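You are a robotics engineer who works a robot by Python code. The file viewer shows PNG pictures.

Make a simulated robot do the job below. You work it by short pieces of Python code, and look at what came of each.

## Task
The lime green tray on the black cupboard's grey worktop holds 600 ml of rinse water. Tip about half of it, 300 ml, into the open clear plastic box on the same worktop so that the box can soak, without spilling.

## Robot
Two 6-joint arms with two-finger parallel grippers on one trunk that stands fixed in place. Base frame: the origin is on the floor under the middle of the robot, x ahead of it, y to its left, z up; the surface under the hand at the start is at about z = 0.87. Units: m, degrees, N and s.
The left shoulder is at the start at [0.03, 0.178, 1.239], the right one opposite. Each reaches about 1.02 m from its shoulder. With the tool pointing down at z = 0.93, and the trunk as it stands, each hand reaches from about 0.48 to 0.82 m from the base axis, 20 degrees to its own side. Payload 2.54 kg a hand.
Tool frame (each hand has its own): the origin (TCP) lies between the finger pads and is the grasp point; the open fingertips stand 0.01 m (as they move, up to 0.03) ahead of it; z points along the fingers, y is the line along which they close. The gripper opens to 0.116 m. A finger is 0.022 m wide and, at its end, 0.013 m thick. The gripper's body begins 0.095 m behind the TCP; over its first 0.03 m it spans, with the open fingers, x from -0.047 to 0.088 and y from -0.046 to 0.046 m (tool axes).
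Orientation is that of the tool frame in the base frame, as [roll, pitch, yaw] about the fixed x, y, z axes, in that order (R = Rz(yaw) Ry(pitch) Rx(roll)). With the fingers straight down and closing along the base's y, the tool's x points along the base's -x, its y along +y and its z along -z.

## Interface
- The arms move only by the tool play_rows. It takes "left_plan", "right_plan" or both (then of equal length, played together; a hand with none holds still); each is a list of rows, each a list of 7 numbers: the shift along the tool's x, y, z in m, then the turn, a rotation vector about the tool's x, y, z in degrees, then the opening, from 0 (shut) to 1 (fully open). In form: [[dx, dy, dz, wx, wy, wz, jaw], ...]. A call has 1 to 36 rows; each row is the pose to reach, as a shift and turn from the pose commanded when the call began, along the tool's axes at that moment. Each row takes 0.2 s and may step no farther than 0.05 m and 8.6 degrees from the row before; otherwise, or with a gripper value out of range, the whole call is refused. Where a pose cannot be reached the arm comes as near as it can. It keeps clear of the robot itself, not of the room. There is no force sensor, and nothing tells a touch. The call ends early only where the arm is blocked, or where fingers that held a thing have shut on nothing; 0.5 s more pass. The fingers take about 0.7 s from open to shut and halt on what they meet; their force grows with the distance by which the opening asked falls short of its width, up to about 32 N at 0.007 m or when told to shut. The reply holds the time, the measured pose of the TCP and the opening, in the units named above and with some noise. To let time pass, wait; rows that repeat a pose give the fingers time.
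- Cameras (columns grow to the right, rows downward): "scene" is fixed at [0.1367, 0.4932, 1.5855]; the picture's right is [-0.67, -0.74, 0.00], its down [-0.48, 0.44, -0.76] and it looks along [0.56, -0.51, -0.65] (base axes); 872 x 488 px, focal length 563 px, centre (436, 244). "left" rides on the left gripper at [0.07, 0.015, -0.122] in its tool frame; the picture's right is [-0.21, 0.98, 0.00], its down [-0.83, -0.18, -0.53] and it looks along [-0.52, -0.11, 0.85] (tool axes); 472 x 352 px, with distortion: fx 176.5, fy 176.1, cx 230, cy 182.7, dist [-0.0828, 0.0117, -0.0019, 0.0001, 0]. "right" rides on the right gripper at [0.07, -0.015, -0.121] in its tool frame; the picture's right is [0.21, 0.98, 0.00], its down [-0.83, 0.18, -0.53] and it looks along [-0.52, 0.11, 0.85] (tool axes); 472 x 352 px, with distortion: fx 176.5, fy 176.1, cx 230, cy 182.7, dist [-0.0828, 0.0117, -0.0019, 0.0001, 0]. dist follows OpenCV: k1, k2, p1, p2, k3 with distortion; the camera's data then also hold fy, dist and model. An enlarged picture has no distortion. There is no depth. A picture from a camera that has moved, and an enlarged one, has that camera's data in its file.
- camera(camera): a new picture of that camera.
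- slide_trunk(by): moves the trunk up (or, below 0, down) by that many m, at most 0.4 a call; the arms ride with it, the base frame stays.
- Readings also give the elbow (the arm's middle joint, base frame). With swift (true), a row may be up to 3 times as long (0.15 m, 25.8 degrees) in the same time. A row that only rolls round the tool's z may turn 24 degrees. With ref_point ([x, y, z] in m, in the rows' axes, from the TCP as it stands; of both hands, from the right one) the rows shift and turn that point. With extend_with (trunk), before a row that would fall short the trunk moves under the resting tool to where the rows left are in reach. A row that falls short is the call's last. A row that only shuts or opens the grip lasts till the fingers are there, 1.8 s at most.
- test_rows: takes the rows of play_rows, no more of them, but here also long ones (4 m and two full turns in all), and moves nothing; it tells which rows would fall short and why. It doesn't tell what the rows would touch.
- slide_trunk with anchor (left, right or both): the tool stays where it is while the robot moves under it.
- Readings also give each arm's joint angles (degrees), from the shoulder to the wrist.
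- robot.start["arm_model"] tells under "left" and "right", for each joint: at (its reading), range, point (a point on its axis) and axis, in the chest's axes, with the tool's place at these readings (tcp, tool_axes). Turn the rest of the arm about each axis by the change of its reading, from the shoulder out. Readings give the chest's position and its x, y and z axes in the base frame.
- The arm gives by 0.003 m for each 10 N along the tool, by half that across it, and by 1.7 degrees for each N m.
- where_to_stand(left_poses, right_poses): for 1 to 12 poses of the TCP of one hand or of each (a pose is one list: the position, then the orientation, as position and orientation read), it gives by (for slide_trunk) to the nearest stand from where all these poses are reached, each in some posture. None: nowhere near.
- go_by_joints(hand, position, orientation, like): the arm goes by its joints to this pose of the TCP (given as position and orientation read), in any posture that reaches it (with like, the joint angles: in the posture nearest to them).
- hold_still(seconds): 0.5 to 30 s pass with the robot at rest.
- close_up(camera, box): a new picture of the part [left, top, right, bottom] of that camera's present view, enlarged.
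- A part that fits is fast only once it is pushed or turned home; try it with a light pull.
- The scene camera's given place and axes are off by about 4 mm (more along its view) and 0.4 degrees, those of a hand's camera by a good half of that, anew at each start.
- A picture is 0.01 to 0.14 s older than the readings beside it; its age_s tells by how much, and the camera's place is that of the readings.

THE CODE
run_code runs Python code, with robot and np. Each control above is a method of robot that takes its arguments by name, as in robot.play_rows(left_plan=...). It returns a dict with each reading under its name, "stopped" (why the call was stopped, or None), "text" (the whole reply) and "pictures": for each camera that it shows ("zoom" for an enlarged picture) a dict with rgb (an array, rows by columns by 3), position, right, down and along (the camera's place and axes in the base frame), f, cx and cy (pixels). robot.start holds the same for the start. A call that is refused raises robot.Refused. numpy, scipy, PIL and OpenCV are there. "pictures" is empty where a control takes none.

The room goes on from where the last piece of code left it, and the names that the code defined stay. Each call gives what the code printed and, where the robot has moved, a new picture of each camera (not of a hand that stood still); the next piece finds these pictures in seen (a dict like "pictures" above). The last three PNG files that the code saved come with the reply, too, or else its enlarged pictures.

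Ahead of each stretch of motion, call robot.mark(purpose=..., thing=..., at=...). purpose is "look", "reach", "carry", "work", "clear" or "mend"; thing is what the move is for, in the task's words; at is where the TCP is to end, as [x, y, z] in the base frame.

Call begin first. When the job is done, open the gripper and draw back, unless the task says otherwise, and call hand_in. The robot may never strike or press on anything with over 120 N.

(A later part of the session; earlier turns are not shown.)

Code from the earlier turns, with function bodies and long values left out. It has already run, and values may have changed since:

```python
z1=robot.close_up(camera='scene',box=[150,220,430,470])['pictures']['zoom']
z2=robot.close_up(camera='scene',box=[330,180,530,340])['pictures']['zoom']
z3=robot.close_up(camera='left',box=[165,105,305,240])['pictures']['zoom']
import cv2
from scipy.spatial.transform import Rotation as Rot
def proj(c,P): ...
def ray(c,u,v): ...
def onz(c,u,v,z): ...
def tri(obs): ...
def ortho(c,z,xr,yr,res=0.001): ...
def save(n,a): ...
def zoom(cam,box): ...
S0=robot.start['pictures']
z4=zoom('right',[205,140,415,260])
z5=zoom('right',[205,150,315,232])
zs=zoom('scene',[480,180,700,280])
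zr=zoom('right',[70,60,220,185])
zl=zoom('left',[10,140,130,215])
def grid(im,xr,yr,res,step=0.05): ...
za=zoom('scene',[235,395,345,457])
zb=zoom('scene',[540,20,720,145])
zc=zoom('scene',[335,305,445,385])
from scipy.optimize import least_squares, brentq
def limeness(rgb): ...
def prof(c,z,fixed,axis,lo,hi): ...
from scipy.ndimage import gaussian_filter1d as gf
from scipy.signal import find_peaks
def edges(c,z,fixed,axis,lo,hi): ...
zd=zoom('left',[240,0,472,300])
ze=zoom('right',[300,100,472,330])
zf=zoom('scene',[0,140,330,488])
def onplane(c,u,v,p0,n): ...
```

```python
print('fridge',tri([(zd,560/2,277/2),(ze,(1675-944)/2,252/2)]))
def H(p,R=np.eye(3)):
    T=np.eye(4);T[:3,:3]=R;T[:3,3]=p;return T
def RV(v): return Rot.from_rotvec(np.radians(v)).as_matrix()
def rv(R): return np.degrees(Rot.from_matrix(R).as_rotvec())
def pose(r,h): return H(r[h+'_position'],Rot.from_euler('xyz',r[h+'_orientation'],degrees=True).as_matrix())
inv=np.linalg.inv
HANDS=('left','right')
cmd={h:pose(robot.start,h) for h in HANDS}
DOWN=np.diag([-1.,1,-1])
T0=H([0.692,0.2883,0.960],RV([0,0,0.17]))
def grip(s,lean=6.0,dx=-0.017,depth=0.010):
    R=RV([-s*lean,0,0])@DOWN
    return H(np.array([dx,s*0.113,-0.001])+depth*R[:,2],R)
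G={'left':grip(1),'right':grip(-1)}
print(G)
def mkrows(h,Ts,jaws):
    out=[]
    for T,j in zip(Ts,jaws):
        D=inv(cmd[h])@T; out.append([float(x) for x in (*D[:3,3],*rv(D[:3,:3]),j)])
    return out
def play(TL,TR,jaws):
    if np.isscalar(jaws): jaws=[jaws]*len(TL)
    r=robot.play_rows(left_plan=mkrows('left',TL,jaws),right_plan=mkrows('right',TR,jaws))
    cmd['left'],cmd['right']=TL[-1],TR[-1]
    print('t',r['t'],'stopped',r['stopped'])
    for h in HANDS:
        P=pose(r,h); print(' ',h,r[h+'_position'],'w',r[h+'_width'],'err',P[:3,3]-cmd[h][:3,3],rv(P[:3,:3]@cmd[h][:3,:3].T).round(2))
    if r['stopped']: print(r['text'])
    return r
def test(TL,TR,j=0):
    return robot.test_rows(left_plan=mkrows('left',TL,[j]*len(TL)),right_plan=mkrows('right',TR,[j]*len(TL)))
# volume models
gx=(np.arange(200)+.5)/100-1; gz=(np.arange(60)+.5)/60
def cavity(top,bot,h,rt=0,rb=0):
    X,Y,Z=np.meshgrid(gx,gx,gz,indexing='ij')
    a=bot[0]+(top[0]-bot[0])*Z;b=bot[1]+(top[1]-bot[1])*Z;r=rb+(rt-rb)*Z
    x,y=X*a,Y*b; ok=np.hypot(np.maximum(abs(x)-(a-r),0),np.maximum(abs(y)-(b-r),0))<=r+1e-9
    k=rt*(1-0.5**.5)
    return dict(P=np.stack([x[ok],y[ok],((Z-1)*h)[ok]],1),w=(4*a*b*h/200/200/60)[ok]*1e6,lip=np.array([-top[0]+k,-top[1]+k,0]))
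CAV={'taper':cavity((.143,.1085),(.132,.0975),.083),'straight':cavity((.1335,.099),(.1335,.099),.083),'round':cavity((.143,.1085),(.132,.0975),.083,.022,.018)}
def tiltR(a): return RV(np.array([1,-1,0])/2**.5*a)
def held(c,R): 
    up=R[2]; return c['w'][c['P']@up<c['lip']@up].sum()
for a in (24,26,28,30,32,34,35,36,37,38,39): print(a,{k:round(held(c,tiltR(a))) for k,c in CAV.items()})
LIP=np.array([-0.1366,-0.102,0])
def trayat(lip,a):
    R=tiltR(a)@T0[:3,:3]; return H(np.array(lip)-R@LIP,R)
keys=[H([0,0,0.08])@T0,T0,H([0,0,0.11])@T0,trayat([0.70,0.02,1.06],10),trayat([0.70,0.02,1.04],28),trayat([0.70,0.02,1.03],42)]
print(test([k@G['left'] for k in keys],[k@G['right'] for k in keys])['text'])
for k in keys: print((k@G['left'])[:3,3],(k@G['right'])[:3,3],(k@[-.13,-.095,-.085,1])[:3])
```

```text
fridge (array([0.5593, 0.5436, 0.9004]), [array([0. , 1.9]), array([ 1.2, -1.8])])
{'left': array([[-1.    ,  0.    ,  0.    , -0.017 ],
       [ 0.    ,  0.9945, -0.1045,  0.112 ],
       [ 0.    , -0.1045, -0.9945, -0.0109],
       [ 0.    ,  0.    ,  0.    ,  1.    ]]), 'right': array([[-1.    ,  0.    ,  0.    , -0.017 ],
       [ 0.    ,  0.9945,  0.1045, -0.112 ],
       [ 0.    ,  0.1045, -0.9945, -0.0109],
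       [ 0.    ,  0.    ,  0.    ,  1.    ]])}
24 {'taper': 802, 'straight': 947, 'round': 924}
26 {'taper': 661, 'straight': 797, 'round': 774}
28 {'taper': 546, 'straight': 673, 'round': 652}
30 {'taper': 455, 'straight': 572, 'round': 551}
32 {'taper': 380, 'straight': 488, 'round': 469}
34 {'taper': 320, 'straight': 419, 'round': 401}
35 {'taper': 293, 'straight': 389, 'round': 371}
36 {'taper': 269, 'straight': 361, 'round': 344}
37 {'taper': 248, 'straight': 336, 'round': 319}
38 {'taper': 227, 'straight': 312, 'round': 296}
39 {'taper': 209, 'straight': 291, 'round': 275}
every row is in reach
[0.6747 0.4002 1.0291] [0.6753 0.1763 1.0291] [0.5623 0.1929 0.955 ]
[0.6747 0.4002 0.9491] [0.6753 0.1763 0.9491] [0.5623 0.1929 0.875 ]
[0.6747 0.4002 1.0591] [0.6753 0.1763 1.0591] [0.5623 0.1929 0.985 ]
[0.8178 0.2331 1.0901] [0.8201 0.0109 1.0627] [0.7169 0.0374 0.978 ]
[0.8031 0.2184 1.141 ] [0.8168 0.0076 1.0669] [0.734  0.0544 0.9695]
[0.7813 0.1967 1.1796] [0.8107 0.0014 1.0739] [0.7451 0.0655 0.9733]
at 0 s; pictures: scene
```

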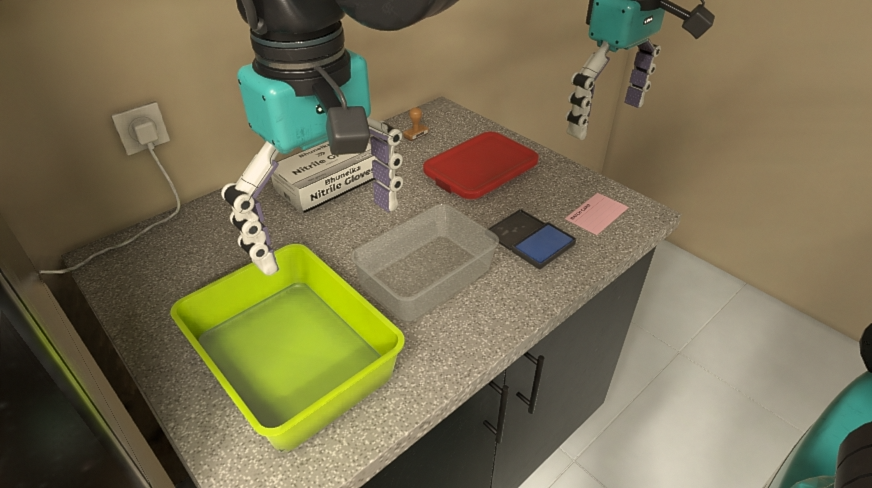

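```python
def ease(t): return t*t*(3-2*t)
def slerp(A,B,s): return RV(rv(B@A.T)*s)@A
def bez(ps,s):
    ps=[np.array(p,float) for p in ps]
    while len(ps)>1: ps=[a*(1-s)+b*s for a,b in zip(ps,ps[1:])]
    return ps[0]
N=17; path={}
for h in HANDS:
    A=cmd[h];B=T0@G[h]@H([0,0,-0.065])
    mid=B[:3,3]-0.10*B[:3,2]
    path[h]=[H(bez([A[:3,3],mid,B[:3,3]],ease(i/N)),slerp(A[:3,:3],B[:3,:3],ease(i/N))) for i in range(1,N+1)]
    print(max(np.linalg.norm(a[:3,3]-b[:3,3]) for a,b in zip(path[h],path[h][1:])))
jaws=[1-0.7*ease(min(1,i/(N-3))) for i in range(1,N+1)]
t=test(path['left'],path['right'],0.3)['text'];print(t)
if 'every row' in t:
    robot.mark(purpose='reach',thing='lime green tray',at=[float(x) for x in (T0@G['left'])[:3,3]])
    r=play(path['left'],path['right'],jaws)
```

```text
0.033623696348613
0.04385671586844372
every row is in reach
t 4.7 stopped None
  left [0.6723, 0.4064, 1.0145] w 0.036 err [-0.0023 -0.0006  0.0008] [ 0.3   0.1  -0.07]
  right [0.6737, 0.1683, 1.0144] w 0.0356 err [-0.0017 -0.0012  0.0007] [-0.1  -0.   -0.27]
at 5 s; pictures: scene, right, left
```

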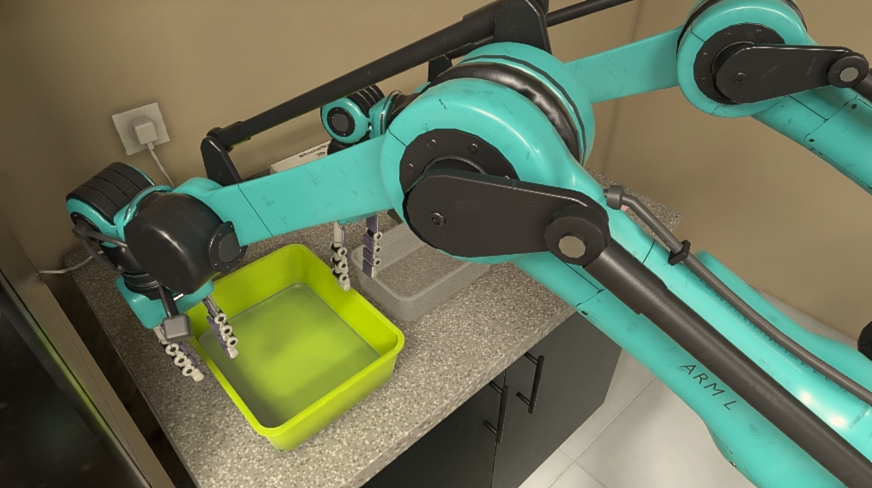

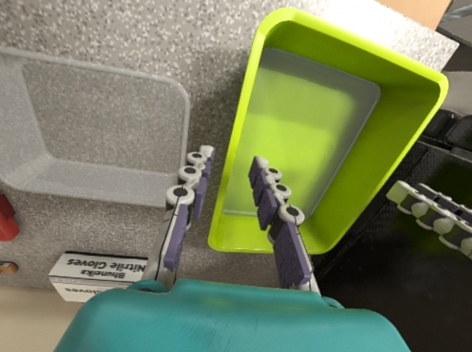

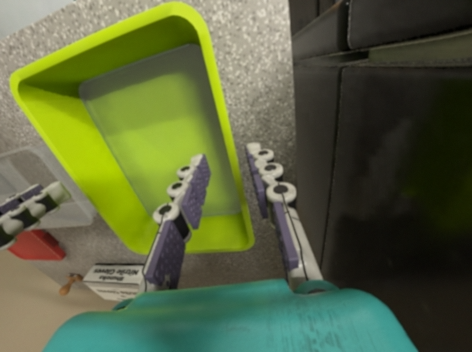

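```python
S1={k:v for k,v in seen.items()}
print(r['text'])
for nm in ('left','right'):
    c=S1[nm];print(nm,c['position'])
    for z in (0.96,):
        for xs in (np.linspace(0.58,0.61,20),np.linspace(0.65,0.67,20),np.linspace(0.77,0.80,20)):
            f=lambda e:[(float(a),b) for a,b in e]
            print('  L',f(edges(c,z,xs,1,0.385,0.415)),' R',f(edges(c,z,xs,1,0.16,0.19)))
        for ys in (np.linspace(0.35,0.37,20),np.linspace(0.21,0.23,20)):
            print('  N',f(edges(c,z,ys,0,0.53,0.56)),' F',f(edges(c,z,ys,0,0.825,0.855)))
def rrect(a,b,r,z,n=8):
    P=[]
    for sx,sy,t0 in ((1,1,0),(-1,1,90),(-1,-1,180),(1,-1,270)):
        for t in np.radians(np.linspace(t0,t0+90,n)): P.append([sx*(a-r)+r*np.cos(t),sy*(b-r)+r*np.sin(t),z])
    P=np.array(P+[P[0]]);Q=[]
    for p,q in zip(P,P[1:]):
        m=max(1,int(np.linalg.norm(q-p)/0.005));Q+=[p+(q-p)*i/m for i in range(m)]
    return np.array(Q)
def tf(T,P): return np.asarray(P)@T[:3,:3].T+T[:3,3]
def overlay(c,sets,s=2):
    im=cv2.resize(c['rgb'],None,fx=s,fy=s,interpolation=cv2.INTER_CUBIC)
    for P,col in sets:
        P=np.atleast_2d(P);d=P-c['position'];P=P[d@c['along']>0.35*np.linalg.norm(d,axis=1)]
        if len(P):
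            for u,v in proj(c,P): cv2.circle(im,(int(round((u+.5)*s-.5)),int(round((v+.5)*s-.5))),1,col,-1)
    return im
RIM=np.vstack([rrect(.152,.1175,.030,0),rrect(.143,.1085,.021,0)])
B0=H([0.6925,0.012,0.945]); BOX=np.vstack([rrect(.0805,.115,.025,0),rrect(.068,.103,.018,-.068)])
save('a',np.hstack([overlay(S1[k],[(tf(T0,RIM),(255,0,0)),(tf(B0,BOX),(0,0,255)),(tf(T0,rrect(.1335,.099,.015,-.072)),(0,255,255))]) for k in ('right','left')]))
```

```text
t: 4.7
left_position: [0.6723, 0.4064, 1.0145]
left_orientation: [-174.3, -0.1, -179.9]
left_width: 0.036
left_joint angles: [21.4, 58.4, 0.0, 119.5, 5.2, 91.8, -21.3]
left_elbow: [0.3104, 0.29, 1.4222]
right_position: [0.6737, 0.1683, 1.0144]
right_orientation: [174.1, 0.0, 179.9]
right_width: 0.0356
right_joint angles: [-26.6, 63.5, 0.0, 114.3, 5.2, 87.1, 26.5]
right_elbow: [0.3125, -0.0358, 1.3977]
left joints allow a turn about the tool's z of: [150.0, -190.0]
right joints allow a turn about the tool's z of: [140.0, -190.0]
trunk travel left (down, up): [-0.287, 0.253]
chest position: [0.0045, 0.0017, 1.2377]
chest axes: [[1.0, 0.0, -0.0039], [0.0, 1.0, -0.0017], [0.0039, 0.0017, 1.0]]
left [0.6023 0.4345 1.1343]
  L [(0.3986, 12.5), (0.4074, 7.3)]  R [(0.174, 3.7), (0.184, 1.5)]
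  L [(0.3864, 1.5), (0.3988, 7.7), (0.4078, 6.6)]  R [(0.174, 3.6)]
  L [(0.3902, 1.3), (0.399, 2.9), (0.4078, 3.5)]  R [(0.1746, 1.8)]
  N [(0.5326, 9.2), (0.5356, 9.6), (0.5416, 9.1), (0.55, 13.6)]  F [(0.843, 2.1)]
  N [(0.533, 1.2), (0.5354, 1.0), (0.5418, 8.1), (0.5504, 9.6)]  F [(0.834, 1.0), (0.8504, 1.4)]
right [0.6031 0.143  1.1344]
  L [(0.3962, 10.3), (0.4054, 15.6)]  R [(0.1632, 2.2), (0.1666, 2.6), (0.1736, 15.9), (0.1826, 14.2)]
  L [(0.396, 6.0), (0.4054, 12.3)]  R [(0.1734, 16.6), (0.1826, 4.3)]
  L [(0.3952, 1.4), (0.405, 6.4)]  R [(0.173, 7.5), (0.182, 1.5)]
  N [(0.5306, 1.0), (0.5344, 1.1), (0.5364, 2.1), (0.539, 0.9), (0.546, 8.1), (0.554, 17.4)]  F [(0.8354, 1.2), (0.8436, 2.2), (0.8502, 1.3)]
  N [(0.5326, 13.7), (0.546, 8.0), (0.5536, 14.1)]  F [(0.8336, 1.7), (0.8366, 2.9), (0.845, 5.3)]
at 5 s; pictures: a.png
```

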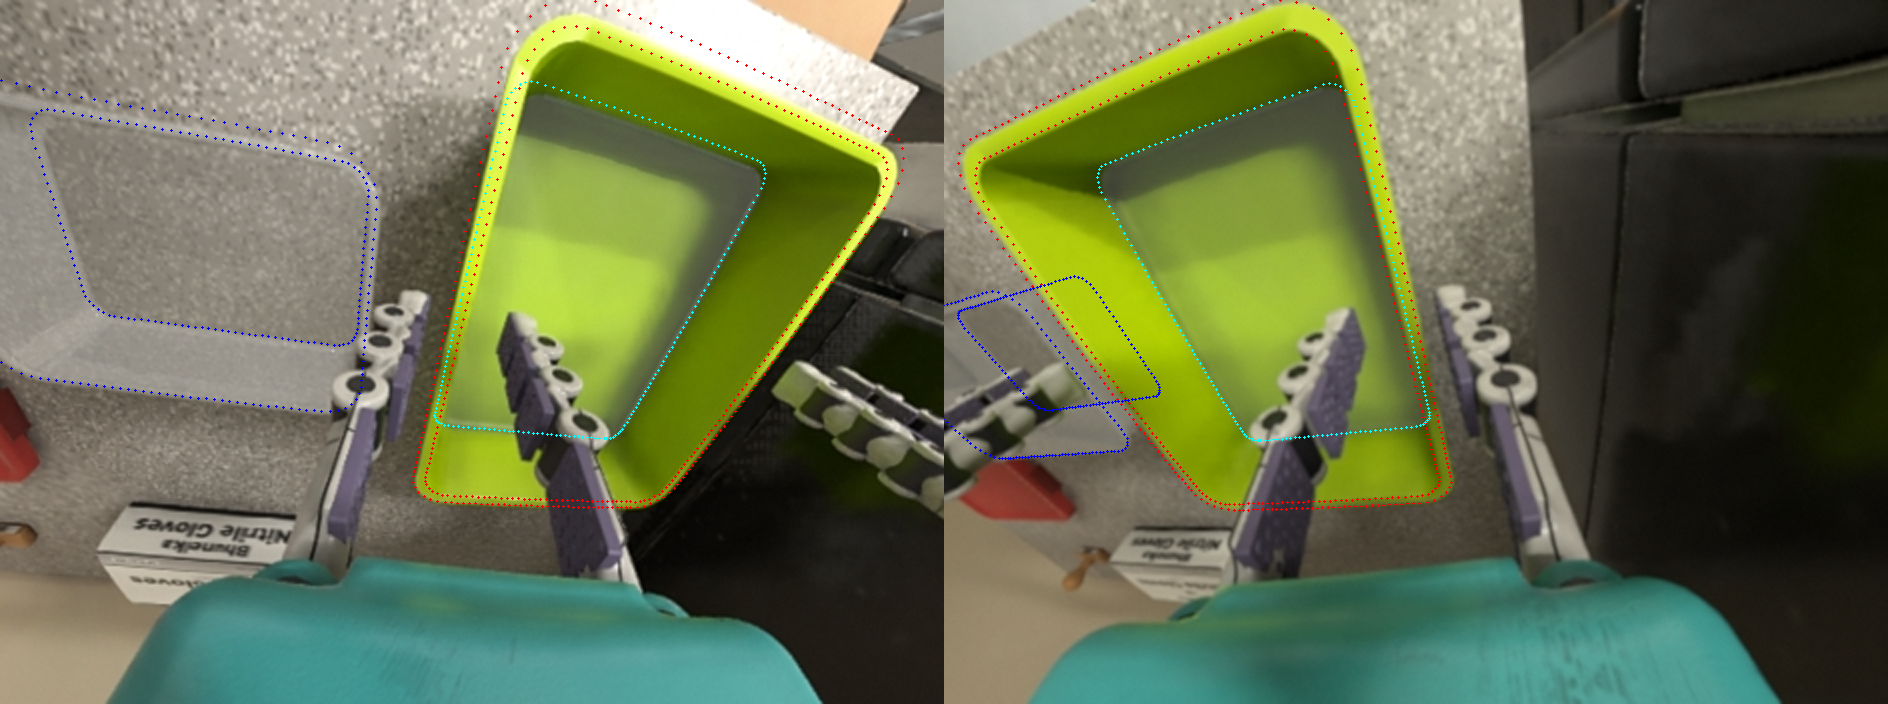

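```python
ZF={h:zoom(h,[150,130,310,250]) for h in HANDS}
ims=[]
for h in ('right','left'):
    P=pose(r,h);w=r[h+'_width']/2
    pts=[[x,s*w,z] for x in (0.0108,-0.0108) for s in (1,-1) for z in np.arange(-0.04,0.0301,0.005)]
    ims.append(overlay(ZF[h],[(tf(P,pts),(255,0,0))]))
save('a',np.hstack(ims))
```

```text
at 5 s; pictures: a.png
```

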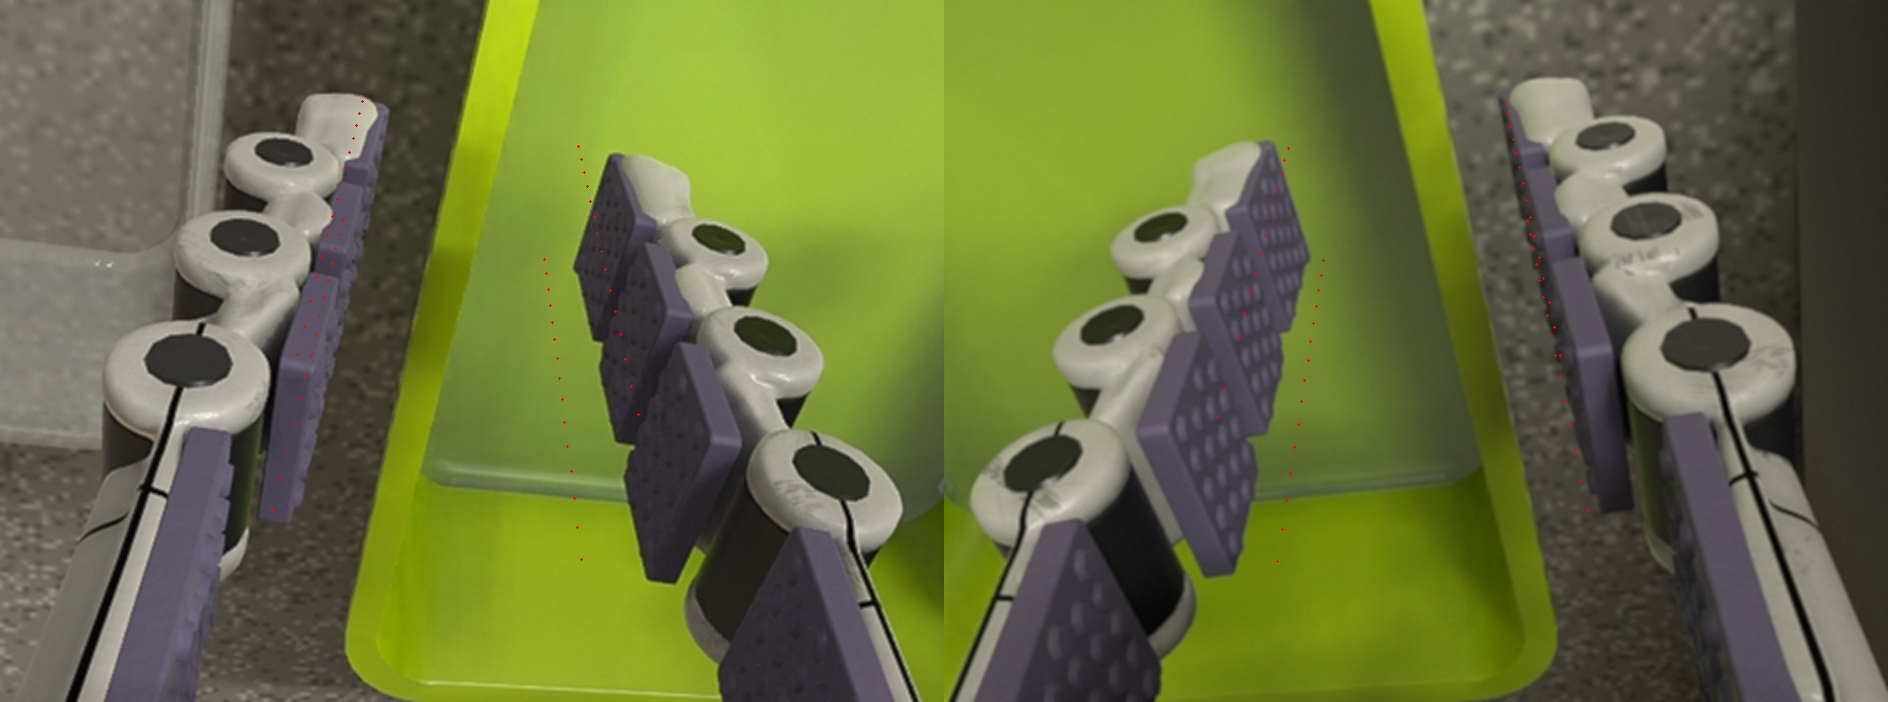

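```python
def fpts(r,h,zt=0.03):
    w=r[h+'_width']/2
    return tf(pose(r,h),[[x,s*w,z] for x in (0.0108,-0.0108) for s in (1,-1) for z in np.arange(zt-0.07,zt+1e-4,0.005)])
save('a',np.hstack([overlay(S0[h],[(fpts(robot.start,h,0.009),(255,0,0))]) for h in ('right','left')]))
zg=zoom('scene',[140,290,260,390]);zh=zoom('scene',[300,205,420,305])
allp=np.vstack([fpts(r,h) for h in HANDS])
save('b',np.hstack([overlay(z,[(allp,(255,0,0)),(tf(T0,RIM),(0,0,255))],1) for z in (zg,zh)]))
zi=zoom('right',[360,150,472,260]);zj=zoom('left',[0,150,112,260])
save('c',np.hstack([overlay(z,[(allp,(255,0,0)),(tf(T0,RIM),(0,0,255))],2) for z in (zi,zj)]))
```

```text
at 5 s; pictures: a.png, b.png, c.png
```

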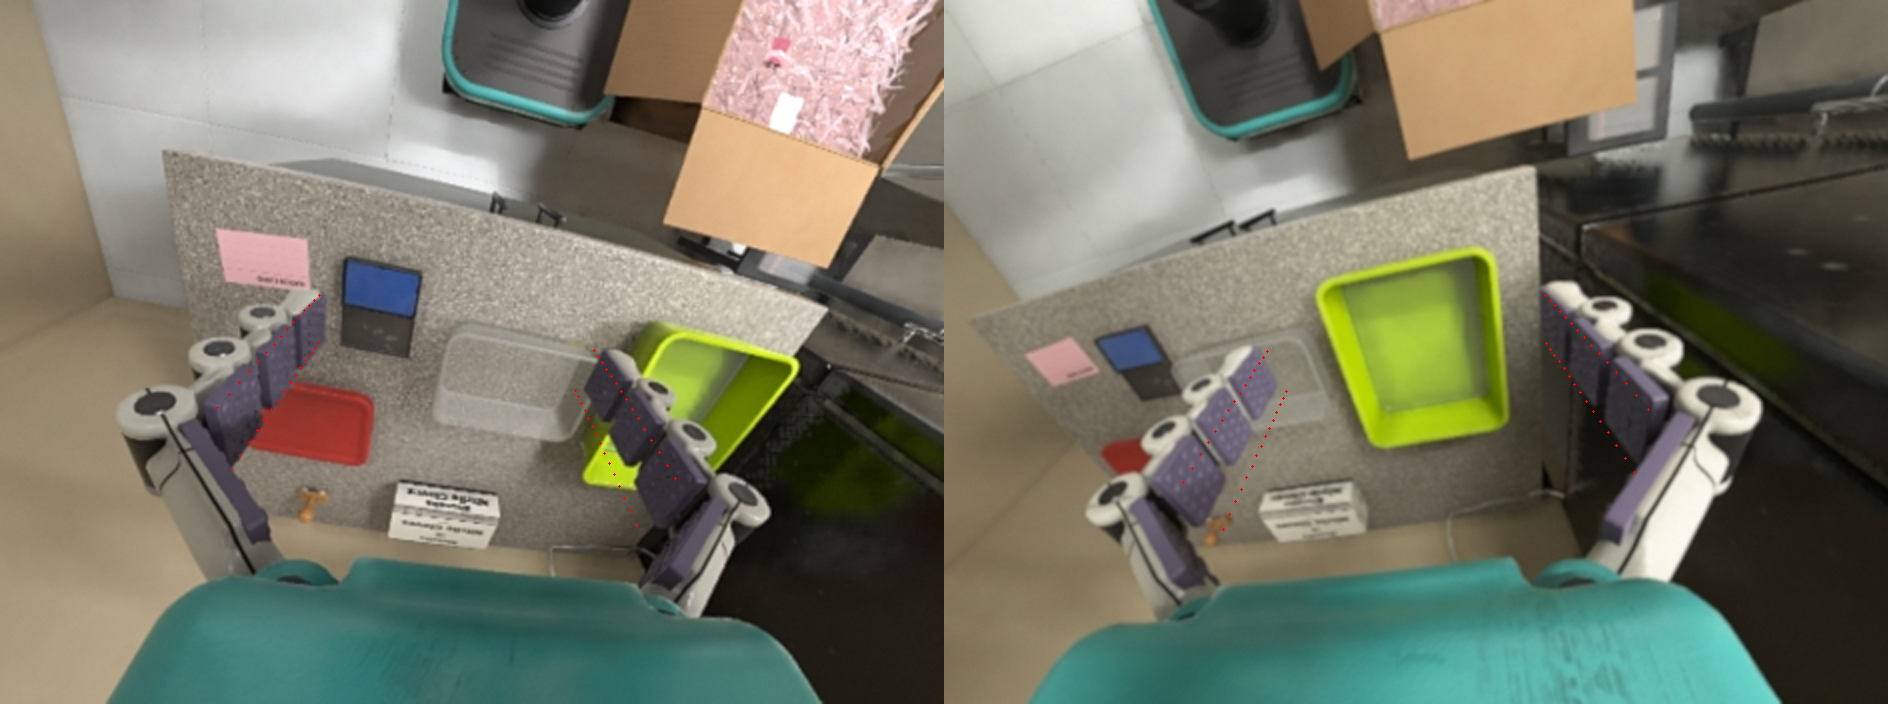

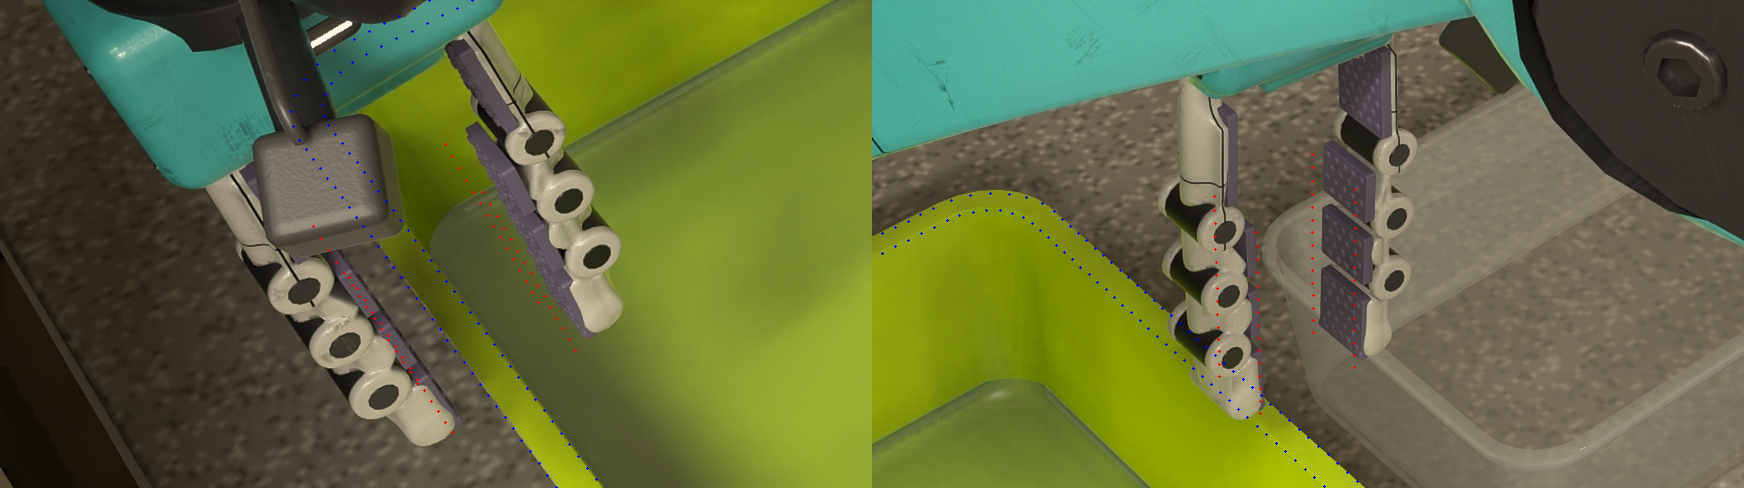

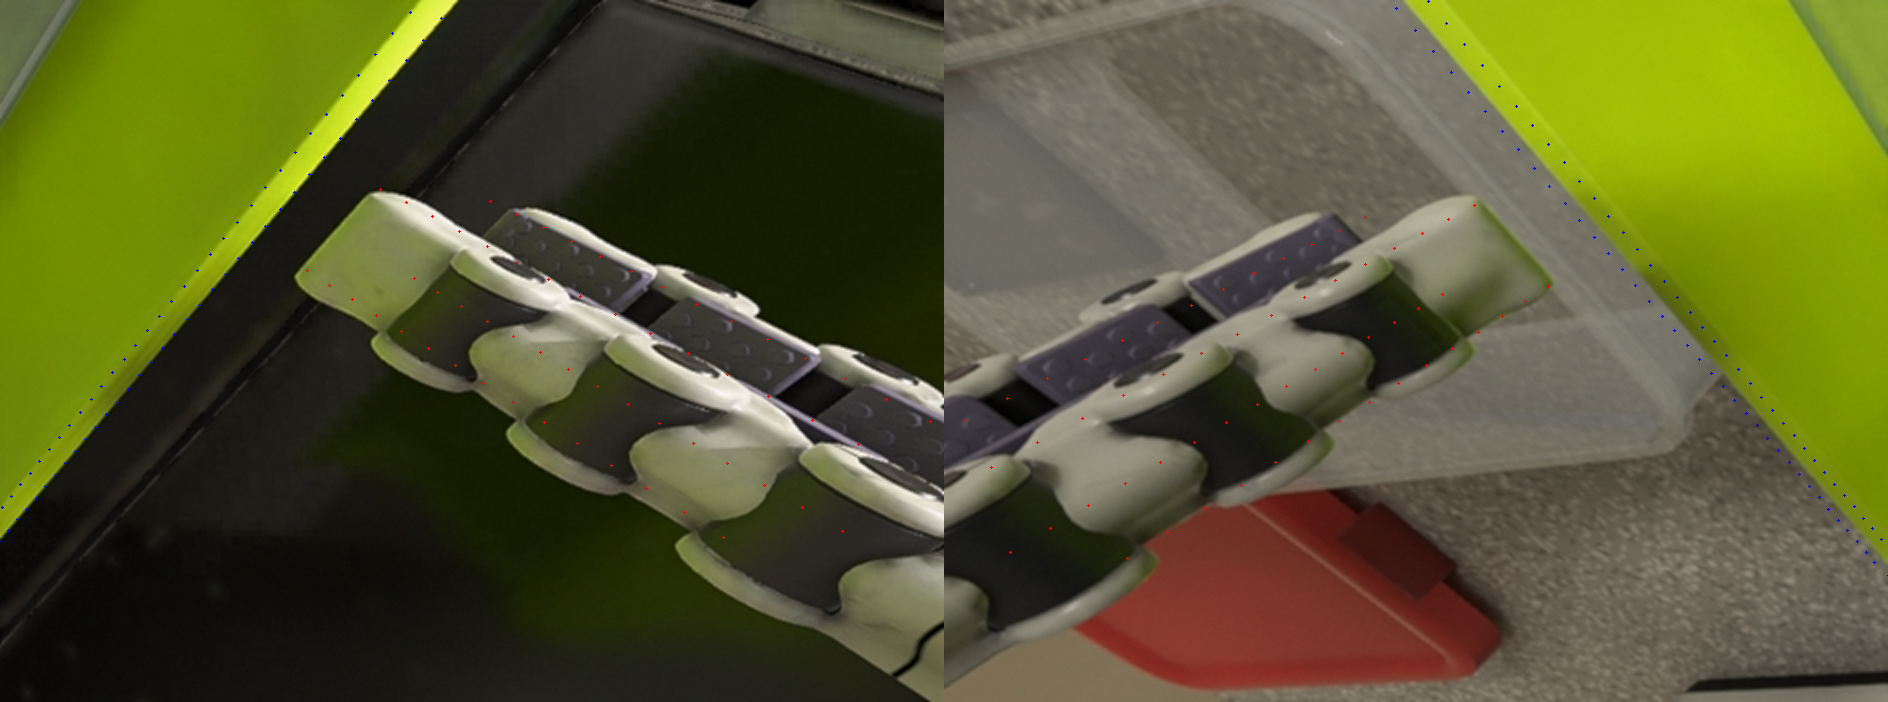

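```python
CAMS=('scene','left','right')
def fix(c,q):
    M=np.stack([c['right'],c['down'],c['along']],1); M2=M@RV(q[3:]); d=dict(c)
    d['position']=c['position']+M@q[:3]; d['right'],d['down'],d['along']=M2.T; return d
E=[]
def addE(nm,c,axis,f,val,side,outer):
    P=[0,0,0.96];P[axis]=val;P[1-axis]=f;E.append((nm,c,proj(c,P)[0],axis,side,outer))
def addrow(nm,c,axis,f,vals):
    for v,(side,outer) in zip(vals,((-1,1),(-1,0),(1,0),(1,1))):
        if v: addE(nm,c,axis,f,v,side,outer)
addrow('scene',z1,1,.595,(.1704,.1796,.3964,0));addrow('scene',z1,1,.785,(.1708,.1802,.3968,0));addrow('scene',z1,0,.345,(0,.5504,.8372,.8454));addrow('scene',z1,0,.27,(0,.5506,.8374,.8458))
addrow('left',z3,1,.595,(.1708,.18,.397,.4058));addrow('left',z3,1,.785,(.1714,.181,.3976,.4064));addrow('left',z3,0,.345,(0,.547,.8334,.8416));addrow('left',z3,0,.27,(0,.5472,.8338,.8418))
addrow('right',z4,1,.595,(0,.179,.3962,.4058));addrow('right',z4,1,.785,(0,.1788,0,0));addrow('right',z4,0,.345,(0,.5512,0,0));addrow('right',z4,0,.27,(0,.5512,0,.8466))
c=S1['left'];addrow('left',c,1,.595,(.174,.184,.3986,.4074));addrow('left',c,1,.785,(.1746,0,.399,.4078));addrow('left',c,0,.36,(.5416,.55,0,0));addrow('left',c,0,.22,(.5418,.5504,0,0))
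c=S1['right'];addrow('right',c,1,.595,(.1736,.1826,.3962,.4054));addrow('right',c,1,.785,(.173,.182,0,.405));addrow('right',c,0,.36,(.546,.554,0,0));addrow('right',c,0,.22,(.546,.5536,0,.845))
# fingertip pad corners: (camera name, pic, u, v, hand, sx, sy)
F=[('right',ZF['right'],388/2,104/2,'right',1,-1),('right',ZF['right'],613/2,153/2,'right',1,1),('right',ZF['right'],573/2,268/2,'right',-1,1),
('left',ZF['left'],(1501-944)/2,90/2,'left',1,1),('left',ZF['left'],(1273-944)/2,141/2,'left',1,-1),('left',ZF['left'],(1310-944)/2,258/2,'left',-1,-1),
('scene',zg,588,337,'left',1,-1),('scene',zh,1362-872,358,'right',1,-1),('scene',zh,1319-872,322,'right',-1,-1),
('right',zi,513/2,209/2,'left',1,1),('left',zj,(1333-944)/2,213/2,'right',1,-1)]
CARD=[[(zs,590,154),(zl,(1209-944)/2,351/2),(zr,298/2,324/2)],[(zs,464,264),(zl,(1399-944)/2,291/2),(zr,549/2,362/2)],[(zs,466,96),(zl,(1326-944)/2,459/2),(zr,329/2,466/2)]]
r1=r
def res(p):
    Q={n:p[6*i:6*i+6] for i,n in enumerate(CAMS)}; cx,cy,z,yaw,a,b,fl,zt,w=p[18:27]; out=[]
    Ti=inv(H([cx,cy,z],RV([0,0,yaw])))
    for nm,c,uv,axis,side,outer in E:
        P=tf(Ti,onz(fix(c,Q[nm]),*uv,z)); out.append((P[axis]-side*((a,b)[axis]+outer*fl))/0.0007)
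    for nm,c,u,v,h,sx,sy in F:
        P=tf(pose(r1,h),[sx*.011,sy*w,zt]);cc=fix(c,Q[nm]); out+=list((proj(cc,P)[0]-[u,v])/c['f']*((P-c['position'])@c['along'])/0.0006)
    for o in CARD:
        oo=[(fix(c,Q[n]),u,v) for n,(c,u,v) in zip(CAMS,o)];P,_=tri(oo)
        for c,u,v in oo: out+=list((proj(c,P)[0]-[u,v])/c['f']/0.002)
    for n in CAMS:
        k=1 if n=='scene' else .6; out+=list(Q[n][:3]/(0.004*k))+list(Q[n][3:]/(0.4*k))
    return np.array(out)
p0=np.r_[np.zeros(18),.692,.2883,.96,0,.143,.1085,.0085,.029,.018]
s=least_squares(res,p0,x_scale=np.r_[[.001]*3,[.1]*3,[.001]*3,[.1]*3,[.001]*3,[.1]*3,.001,.001,.001,.1,[.001]*5])
Q={n:s.x[6*i:6*i+6] for i,n in enumerate(CAMS)};print(Q);print(s.x[18:],np.sqrt(np.mean(s.fun**2)));print(s.fun.round(1))
xr,yr=(0.56,0.84),(-0.16,0.18)
save('b',np.hstack([grid(ortho(fix(k,Q[n]),0.945,xr,yr,0.0006),xr,yr,0.0006) for n,k in (('scene',z2),('right',S1['right']),('right',z5))]))
print([tri([(fix(c,Q[n]),u,v) for n,(c,u,v) in zip(CAMS,o)])[0] for o in CARD])
```

```text
{'scene': array([ 0.0001,  0.0014, -0.004 , -0.0041, -0.0618,  0.0886]), 'left': array([ 0.0013,  0.0007,  0.0025, -0.2676,  0.0279,  0.1056]), 'right': array([-0.0042, -0.0006, -0.0009, -0.0204,  0.0085, -0.1484])}
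[0.6976 0.289  0.9549 0.0394 0.1451 0.1098 0.009  0.0286 0.0187] 0.5294863850226226
[ 0.2  0.6 -0.1  0.4  1.1  0.2  0.2  0.5 -0.5  0.3  0.5 -0.2 -0.1  0.3 -0.3 -0.4 -0.2  0.8  0.3  0.2 -0.1  0.2 -0.8 -0.   0.5 -0.8 -0.6 -0.3  0.7
 -0.3 -0.5 -0.3  0.  -0.2  1.4 -0.1 -0.2 -1.8 -0.2 -0.2  0.1 -0.6  0.1 -0.3 -0.4 -0.1 -0.3  0.3 -0.8 -0.5  0.5  0.9 -0.3  1.1 -0.6  0.6 -1.4  0.5
 -0.9  0.1  0.1 -0.1  0.4 -0.1 -0.7 -0.5 -0.5 -0.5 -1.2  0.6 -0.6 -0.   0.1  0.2  0.3 -0.2  0.2  0.3 -0.1 -0.  -0.2 -0.3 -0.1  0.2 -0.3 -0.  -0.5
 -0.3 -0.2 -0.1  0.   0.1 -0.2  0.1  0.1 -0.   0.   0.4 -1.  -0.  -0.2  0.2  0.5  0.3  1.  -1.1  0.1  0.4 -1.8 -0.2 -0.4 -0.1  0.  -0.6]
[array([ 0.5692, -0.4502,  0.8675]), array([ 0.56  , -0.3231,  0.8675]), array([ 0.6448, -0.4446,  0.8681])]
at 5 s; pictures: b.png
```

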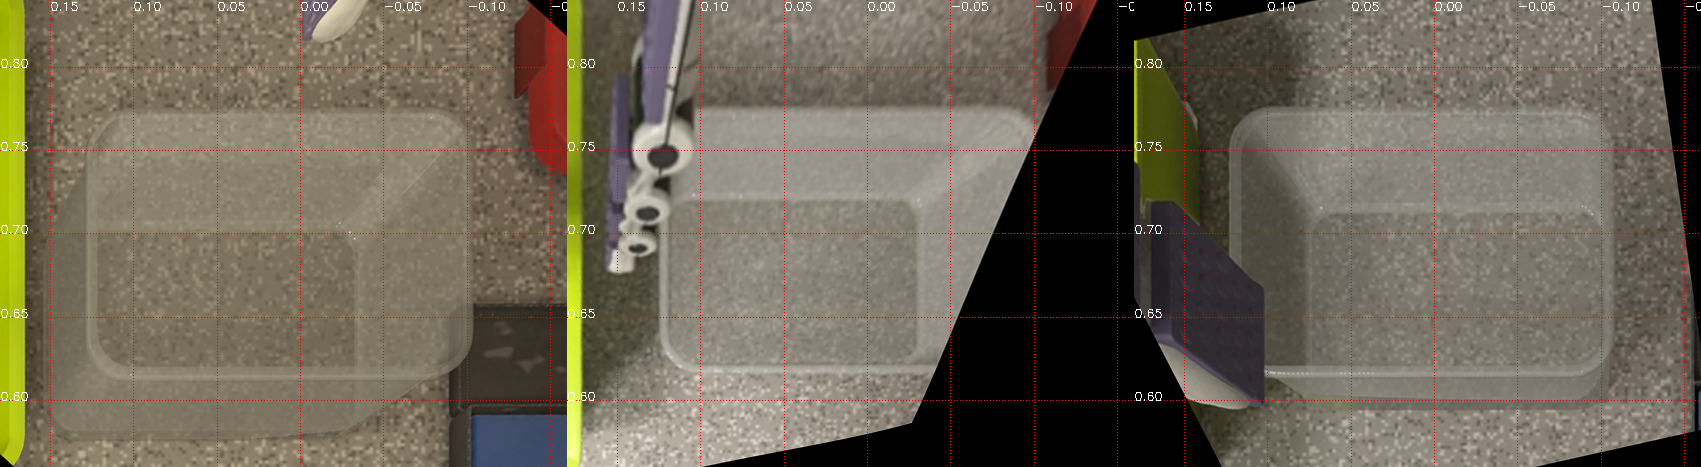

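```python
T0=H([0.6976,0.289,0.955],RV([0,0,0.04]))
def grip(s,lean=6.5,dx=-0.017,depth=0.010):
    R=RV([-s*lean,0,0])@DOWN
    return H(np.array([dx,s*0.1143,-0.001])+depth*R[:,2],R)
G={'left':grip(1),'right':grip(-1)}
RIM=np.vstack([rrect(.154,.119,.030,0),rrect(.145,.110,.021,0)])
B0=H([0.698,0.009,0.941]); BOX=np.vstack([rrect(.081,.116,.025,0),rrect(.068,.103,.018,-.068)])
OFF=H([0.001,0.0008,-0.0005])
N=6;path={}
for h in HANDS:
    A=cmd[h];B=OFF@T0@G[h]
    path[h]=[H(bez([A[:3,3],B[:3,3]],ease(i/N)),slerp(A[:3,:3],B[:3,:3],ease(i/N))) for i in range(1,N+1)]
r=play(path['left'],path['right'],0.3)
if not r['stopped']:
    r=play([cmd['left']],[cmd['right']],0.0)
```

```text
t 6.5 stopped None
  left [0.6801, 0.4022, 0.9473] w 0.036 err [-0.0014 -0.0008  0.0037] [ 0.2   0.2  -0.04]
  right [0.678, 0.177, 0.945] w 0.0356 err [-0.0037  0.0004  0.0014] [ 0.1   0.2  -0.04]
t 7.5 stopped None
  left [0.6805, 0.3995, 0.9462] w 0.0028 err [-0.001  -0.0035  0.0026] [-0.7  -0.2  -0.14]
  right [0.6776, 0.1796, 0.9461] w 0.0028 err [-0.0041  0.003   0.0025] [ 0.6  -0.1  -0.04]
at 8 s; pictures: scene, right, left
```

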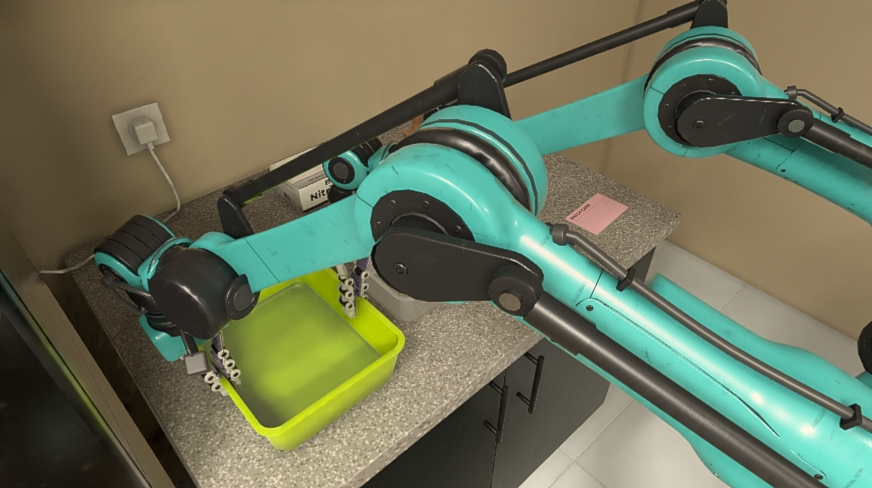

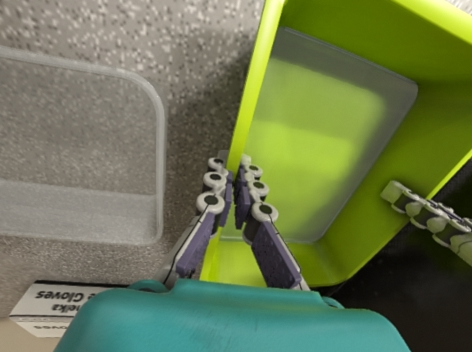

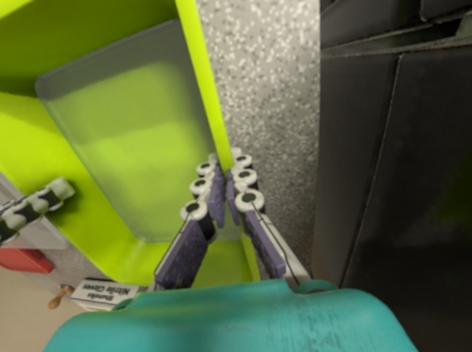

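```python
def Z(cam,box): return fix(zoom(cam,box),Q[cam])
S2={k:fix(v,Q[k]) for k,v in seen.items()}; r2=r
save('a',np.hstack([overlay(Z(h,[170,130,300,240]),[(tf(T0,RIM),(255,0,0))]) for h in ('right','left')]))
save('b',np.hstack([overlay(Z('scene',b),[(tf(T0,RIM),(255,0,0))],1) for b in ([170,325,280,415],[300,245,410,335])]))
LIP=np.array([-0.139,-0.104,0])
Tp=trayat([0.708,0.02,1.03],35)
print(r['text'])
def armpts(T,h,dz=0):
    sh=np.array([0.031,0.178*(1 if h=='left' else -1),1.239+dz]);w=T[:3,3]-0.245*T[:3,2]
    u=w-sh;u[2]=0;D=np.linalg.norm(u);u/=D; w2=w-0.1*u; d=np.array([D-0.1,w[2]-sh[2]]);L=np.linalg.norm(d)
    a=np.arctan2(d[1],d[0])+np.arccos((.354**2+L*L-.326**2)/(2*.354*L));e=sh+.354*(np.cos(a)*u+[0,0,np.sin(a)])
    ps=[sh,e,w2,w,T[:3,3]];print(h,e,w)
    return np.vstack([np.linspace(p,q,40) for p,q in zip(ps,ps[1:])])
armpts(T0@G['left'],'left')
save('c',overlay(fix(S0['scene'],Q['scene']),[(tf(Tp,RIM),(255,0,0)),(tf(Tp,rrect(.135,.1,.02,-.085)),(255,255,0)),(armpts(Tp@G['left'],'left'),(0,0,255)),(armpts(Tp@G['right'],'right'),(0,255,255)),(tf(B0,BOX),(255,255,255))]))
```

```text
t: 7.5
left_position: [0.6805, 0.3995, 0.9462]
left_orientation: [-172.8, 0.2, 179.9]
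left_width: 0.0028
left_joint angles: [21.1, 66.5, 0.0, 124.9, 6.7, 92.2, -21.1]
left_elbow: [0.3304, 0.2936, 1.378]
right_position: [0.6776, 0.1796, 0.9461]
right_orientation: [172.9, 0.1, -180.0]
right_width: 0.0028
right_joint angles: [-26.9, 71.4, 0.0, 119.0, 6.3, 86.4, 26.7]
right_elbow: [0.3291, -0.026, 1.3521]
left joints allow a turn about the tool's z of: [150.0, -190.0]
right joints allow a turn about the tool's z of: [140.0, -190.0]
trunk travel left (down, up): [-0.287, 0.253]
chest position: [0.0047, 0.0021, 1.2377]
chest axes: [[1.0, 0.0, -0.004], [0.0, 1.0, -0.002], [0.004, 0.002, 1.0]]
left [0.3368 0.2966 1.3722] [0.6805 0.4299 1.1875]
left [0.2946 0.1621 1.4747] [0.7024 0.1375 1.3692]
right [ 0.3412 -0.1517  1.4074] [ 0.728  -0.1188  1.255 ]
at 8 s; pictures: a.png, b.png, c.png
```

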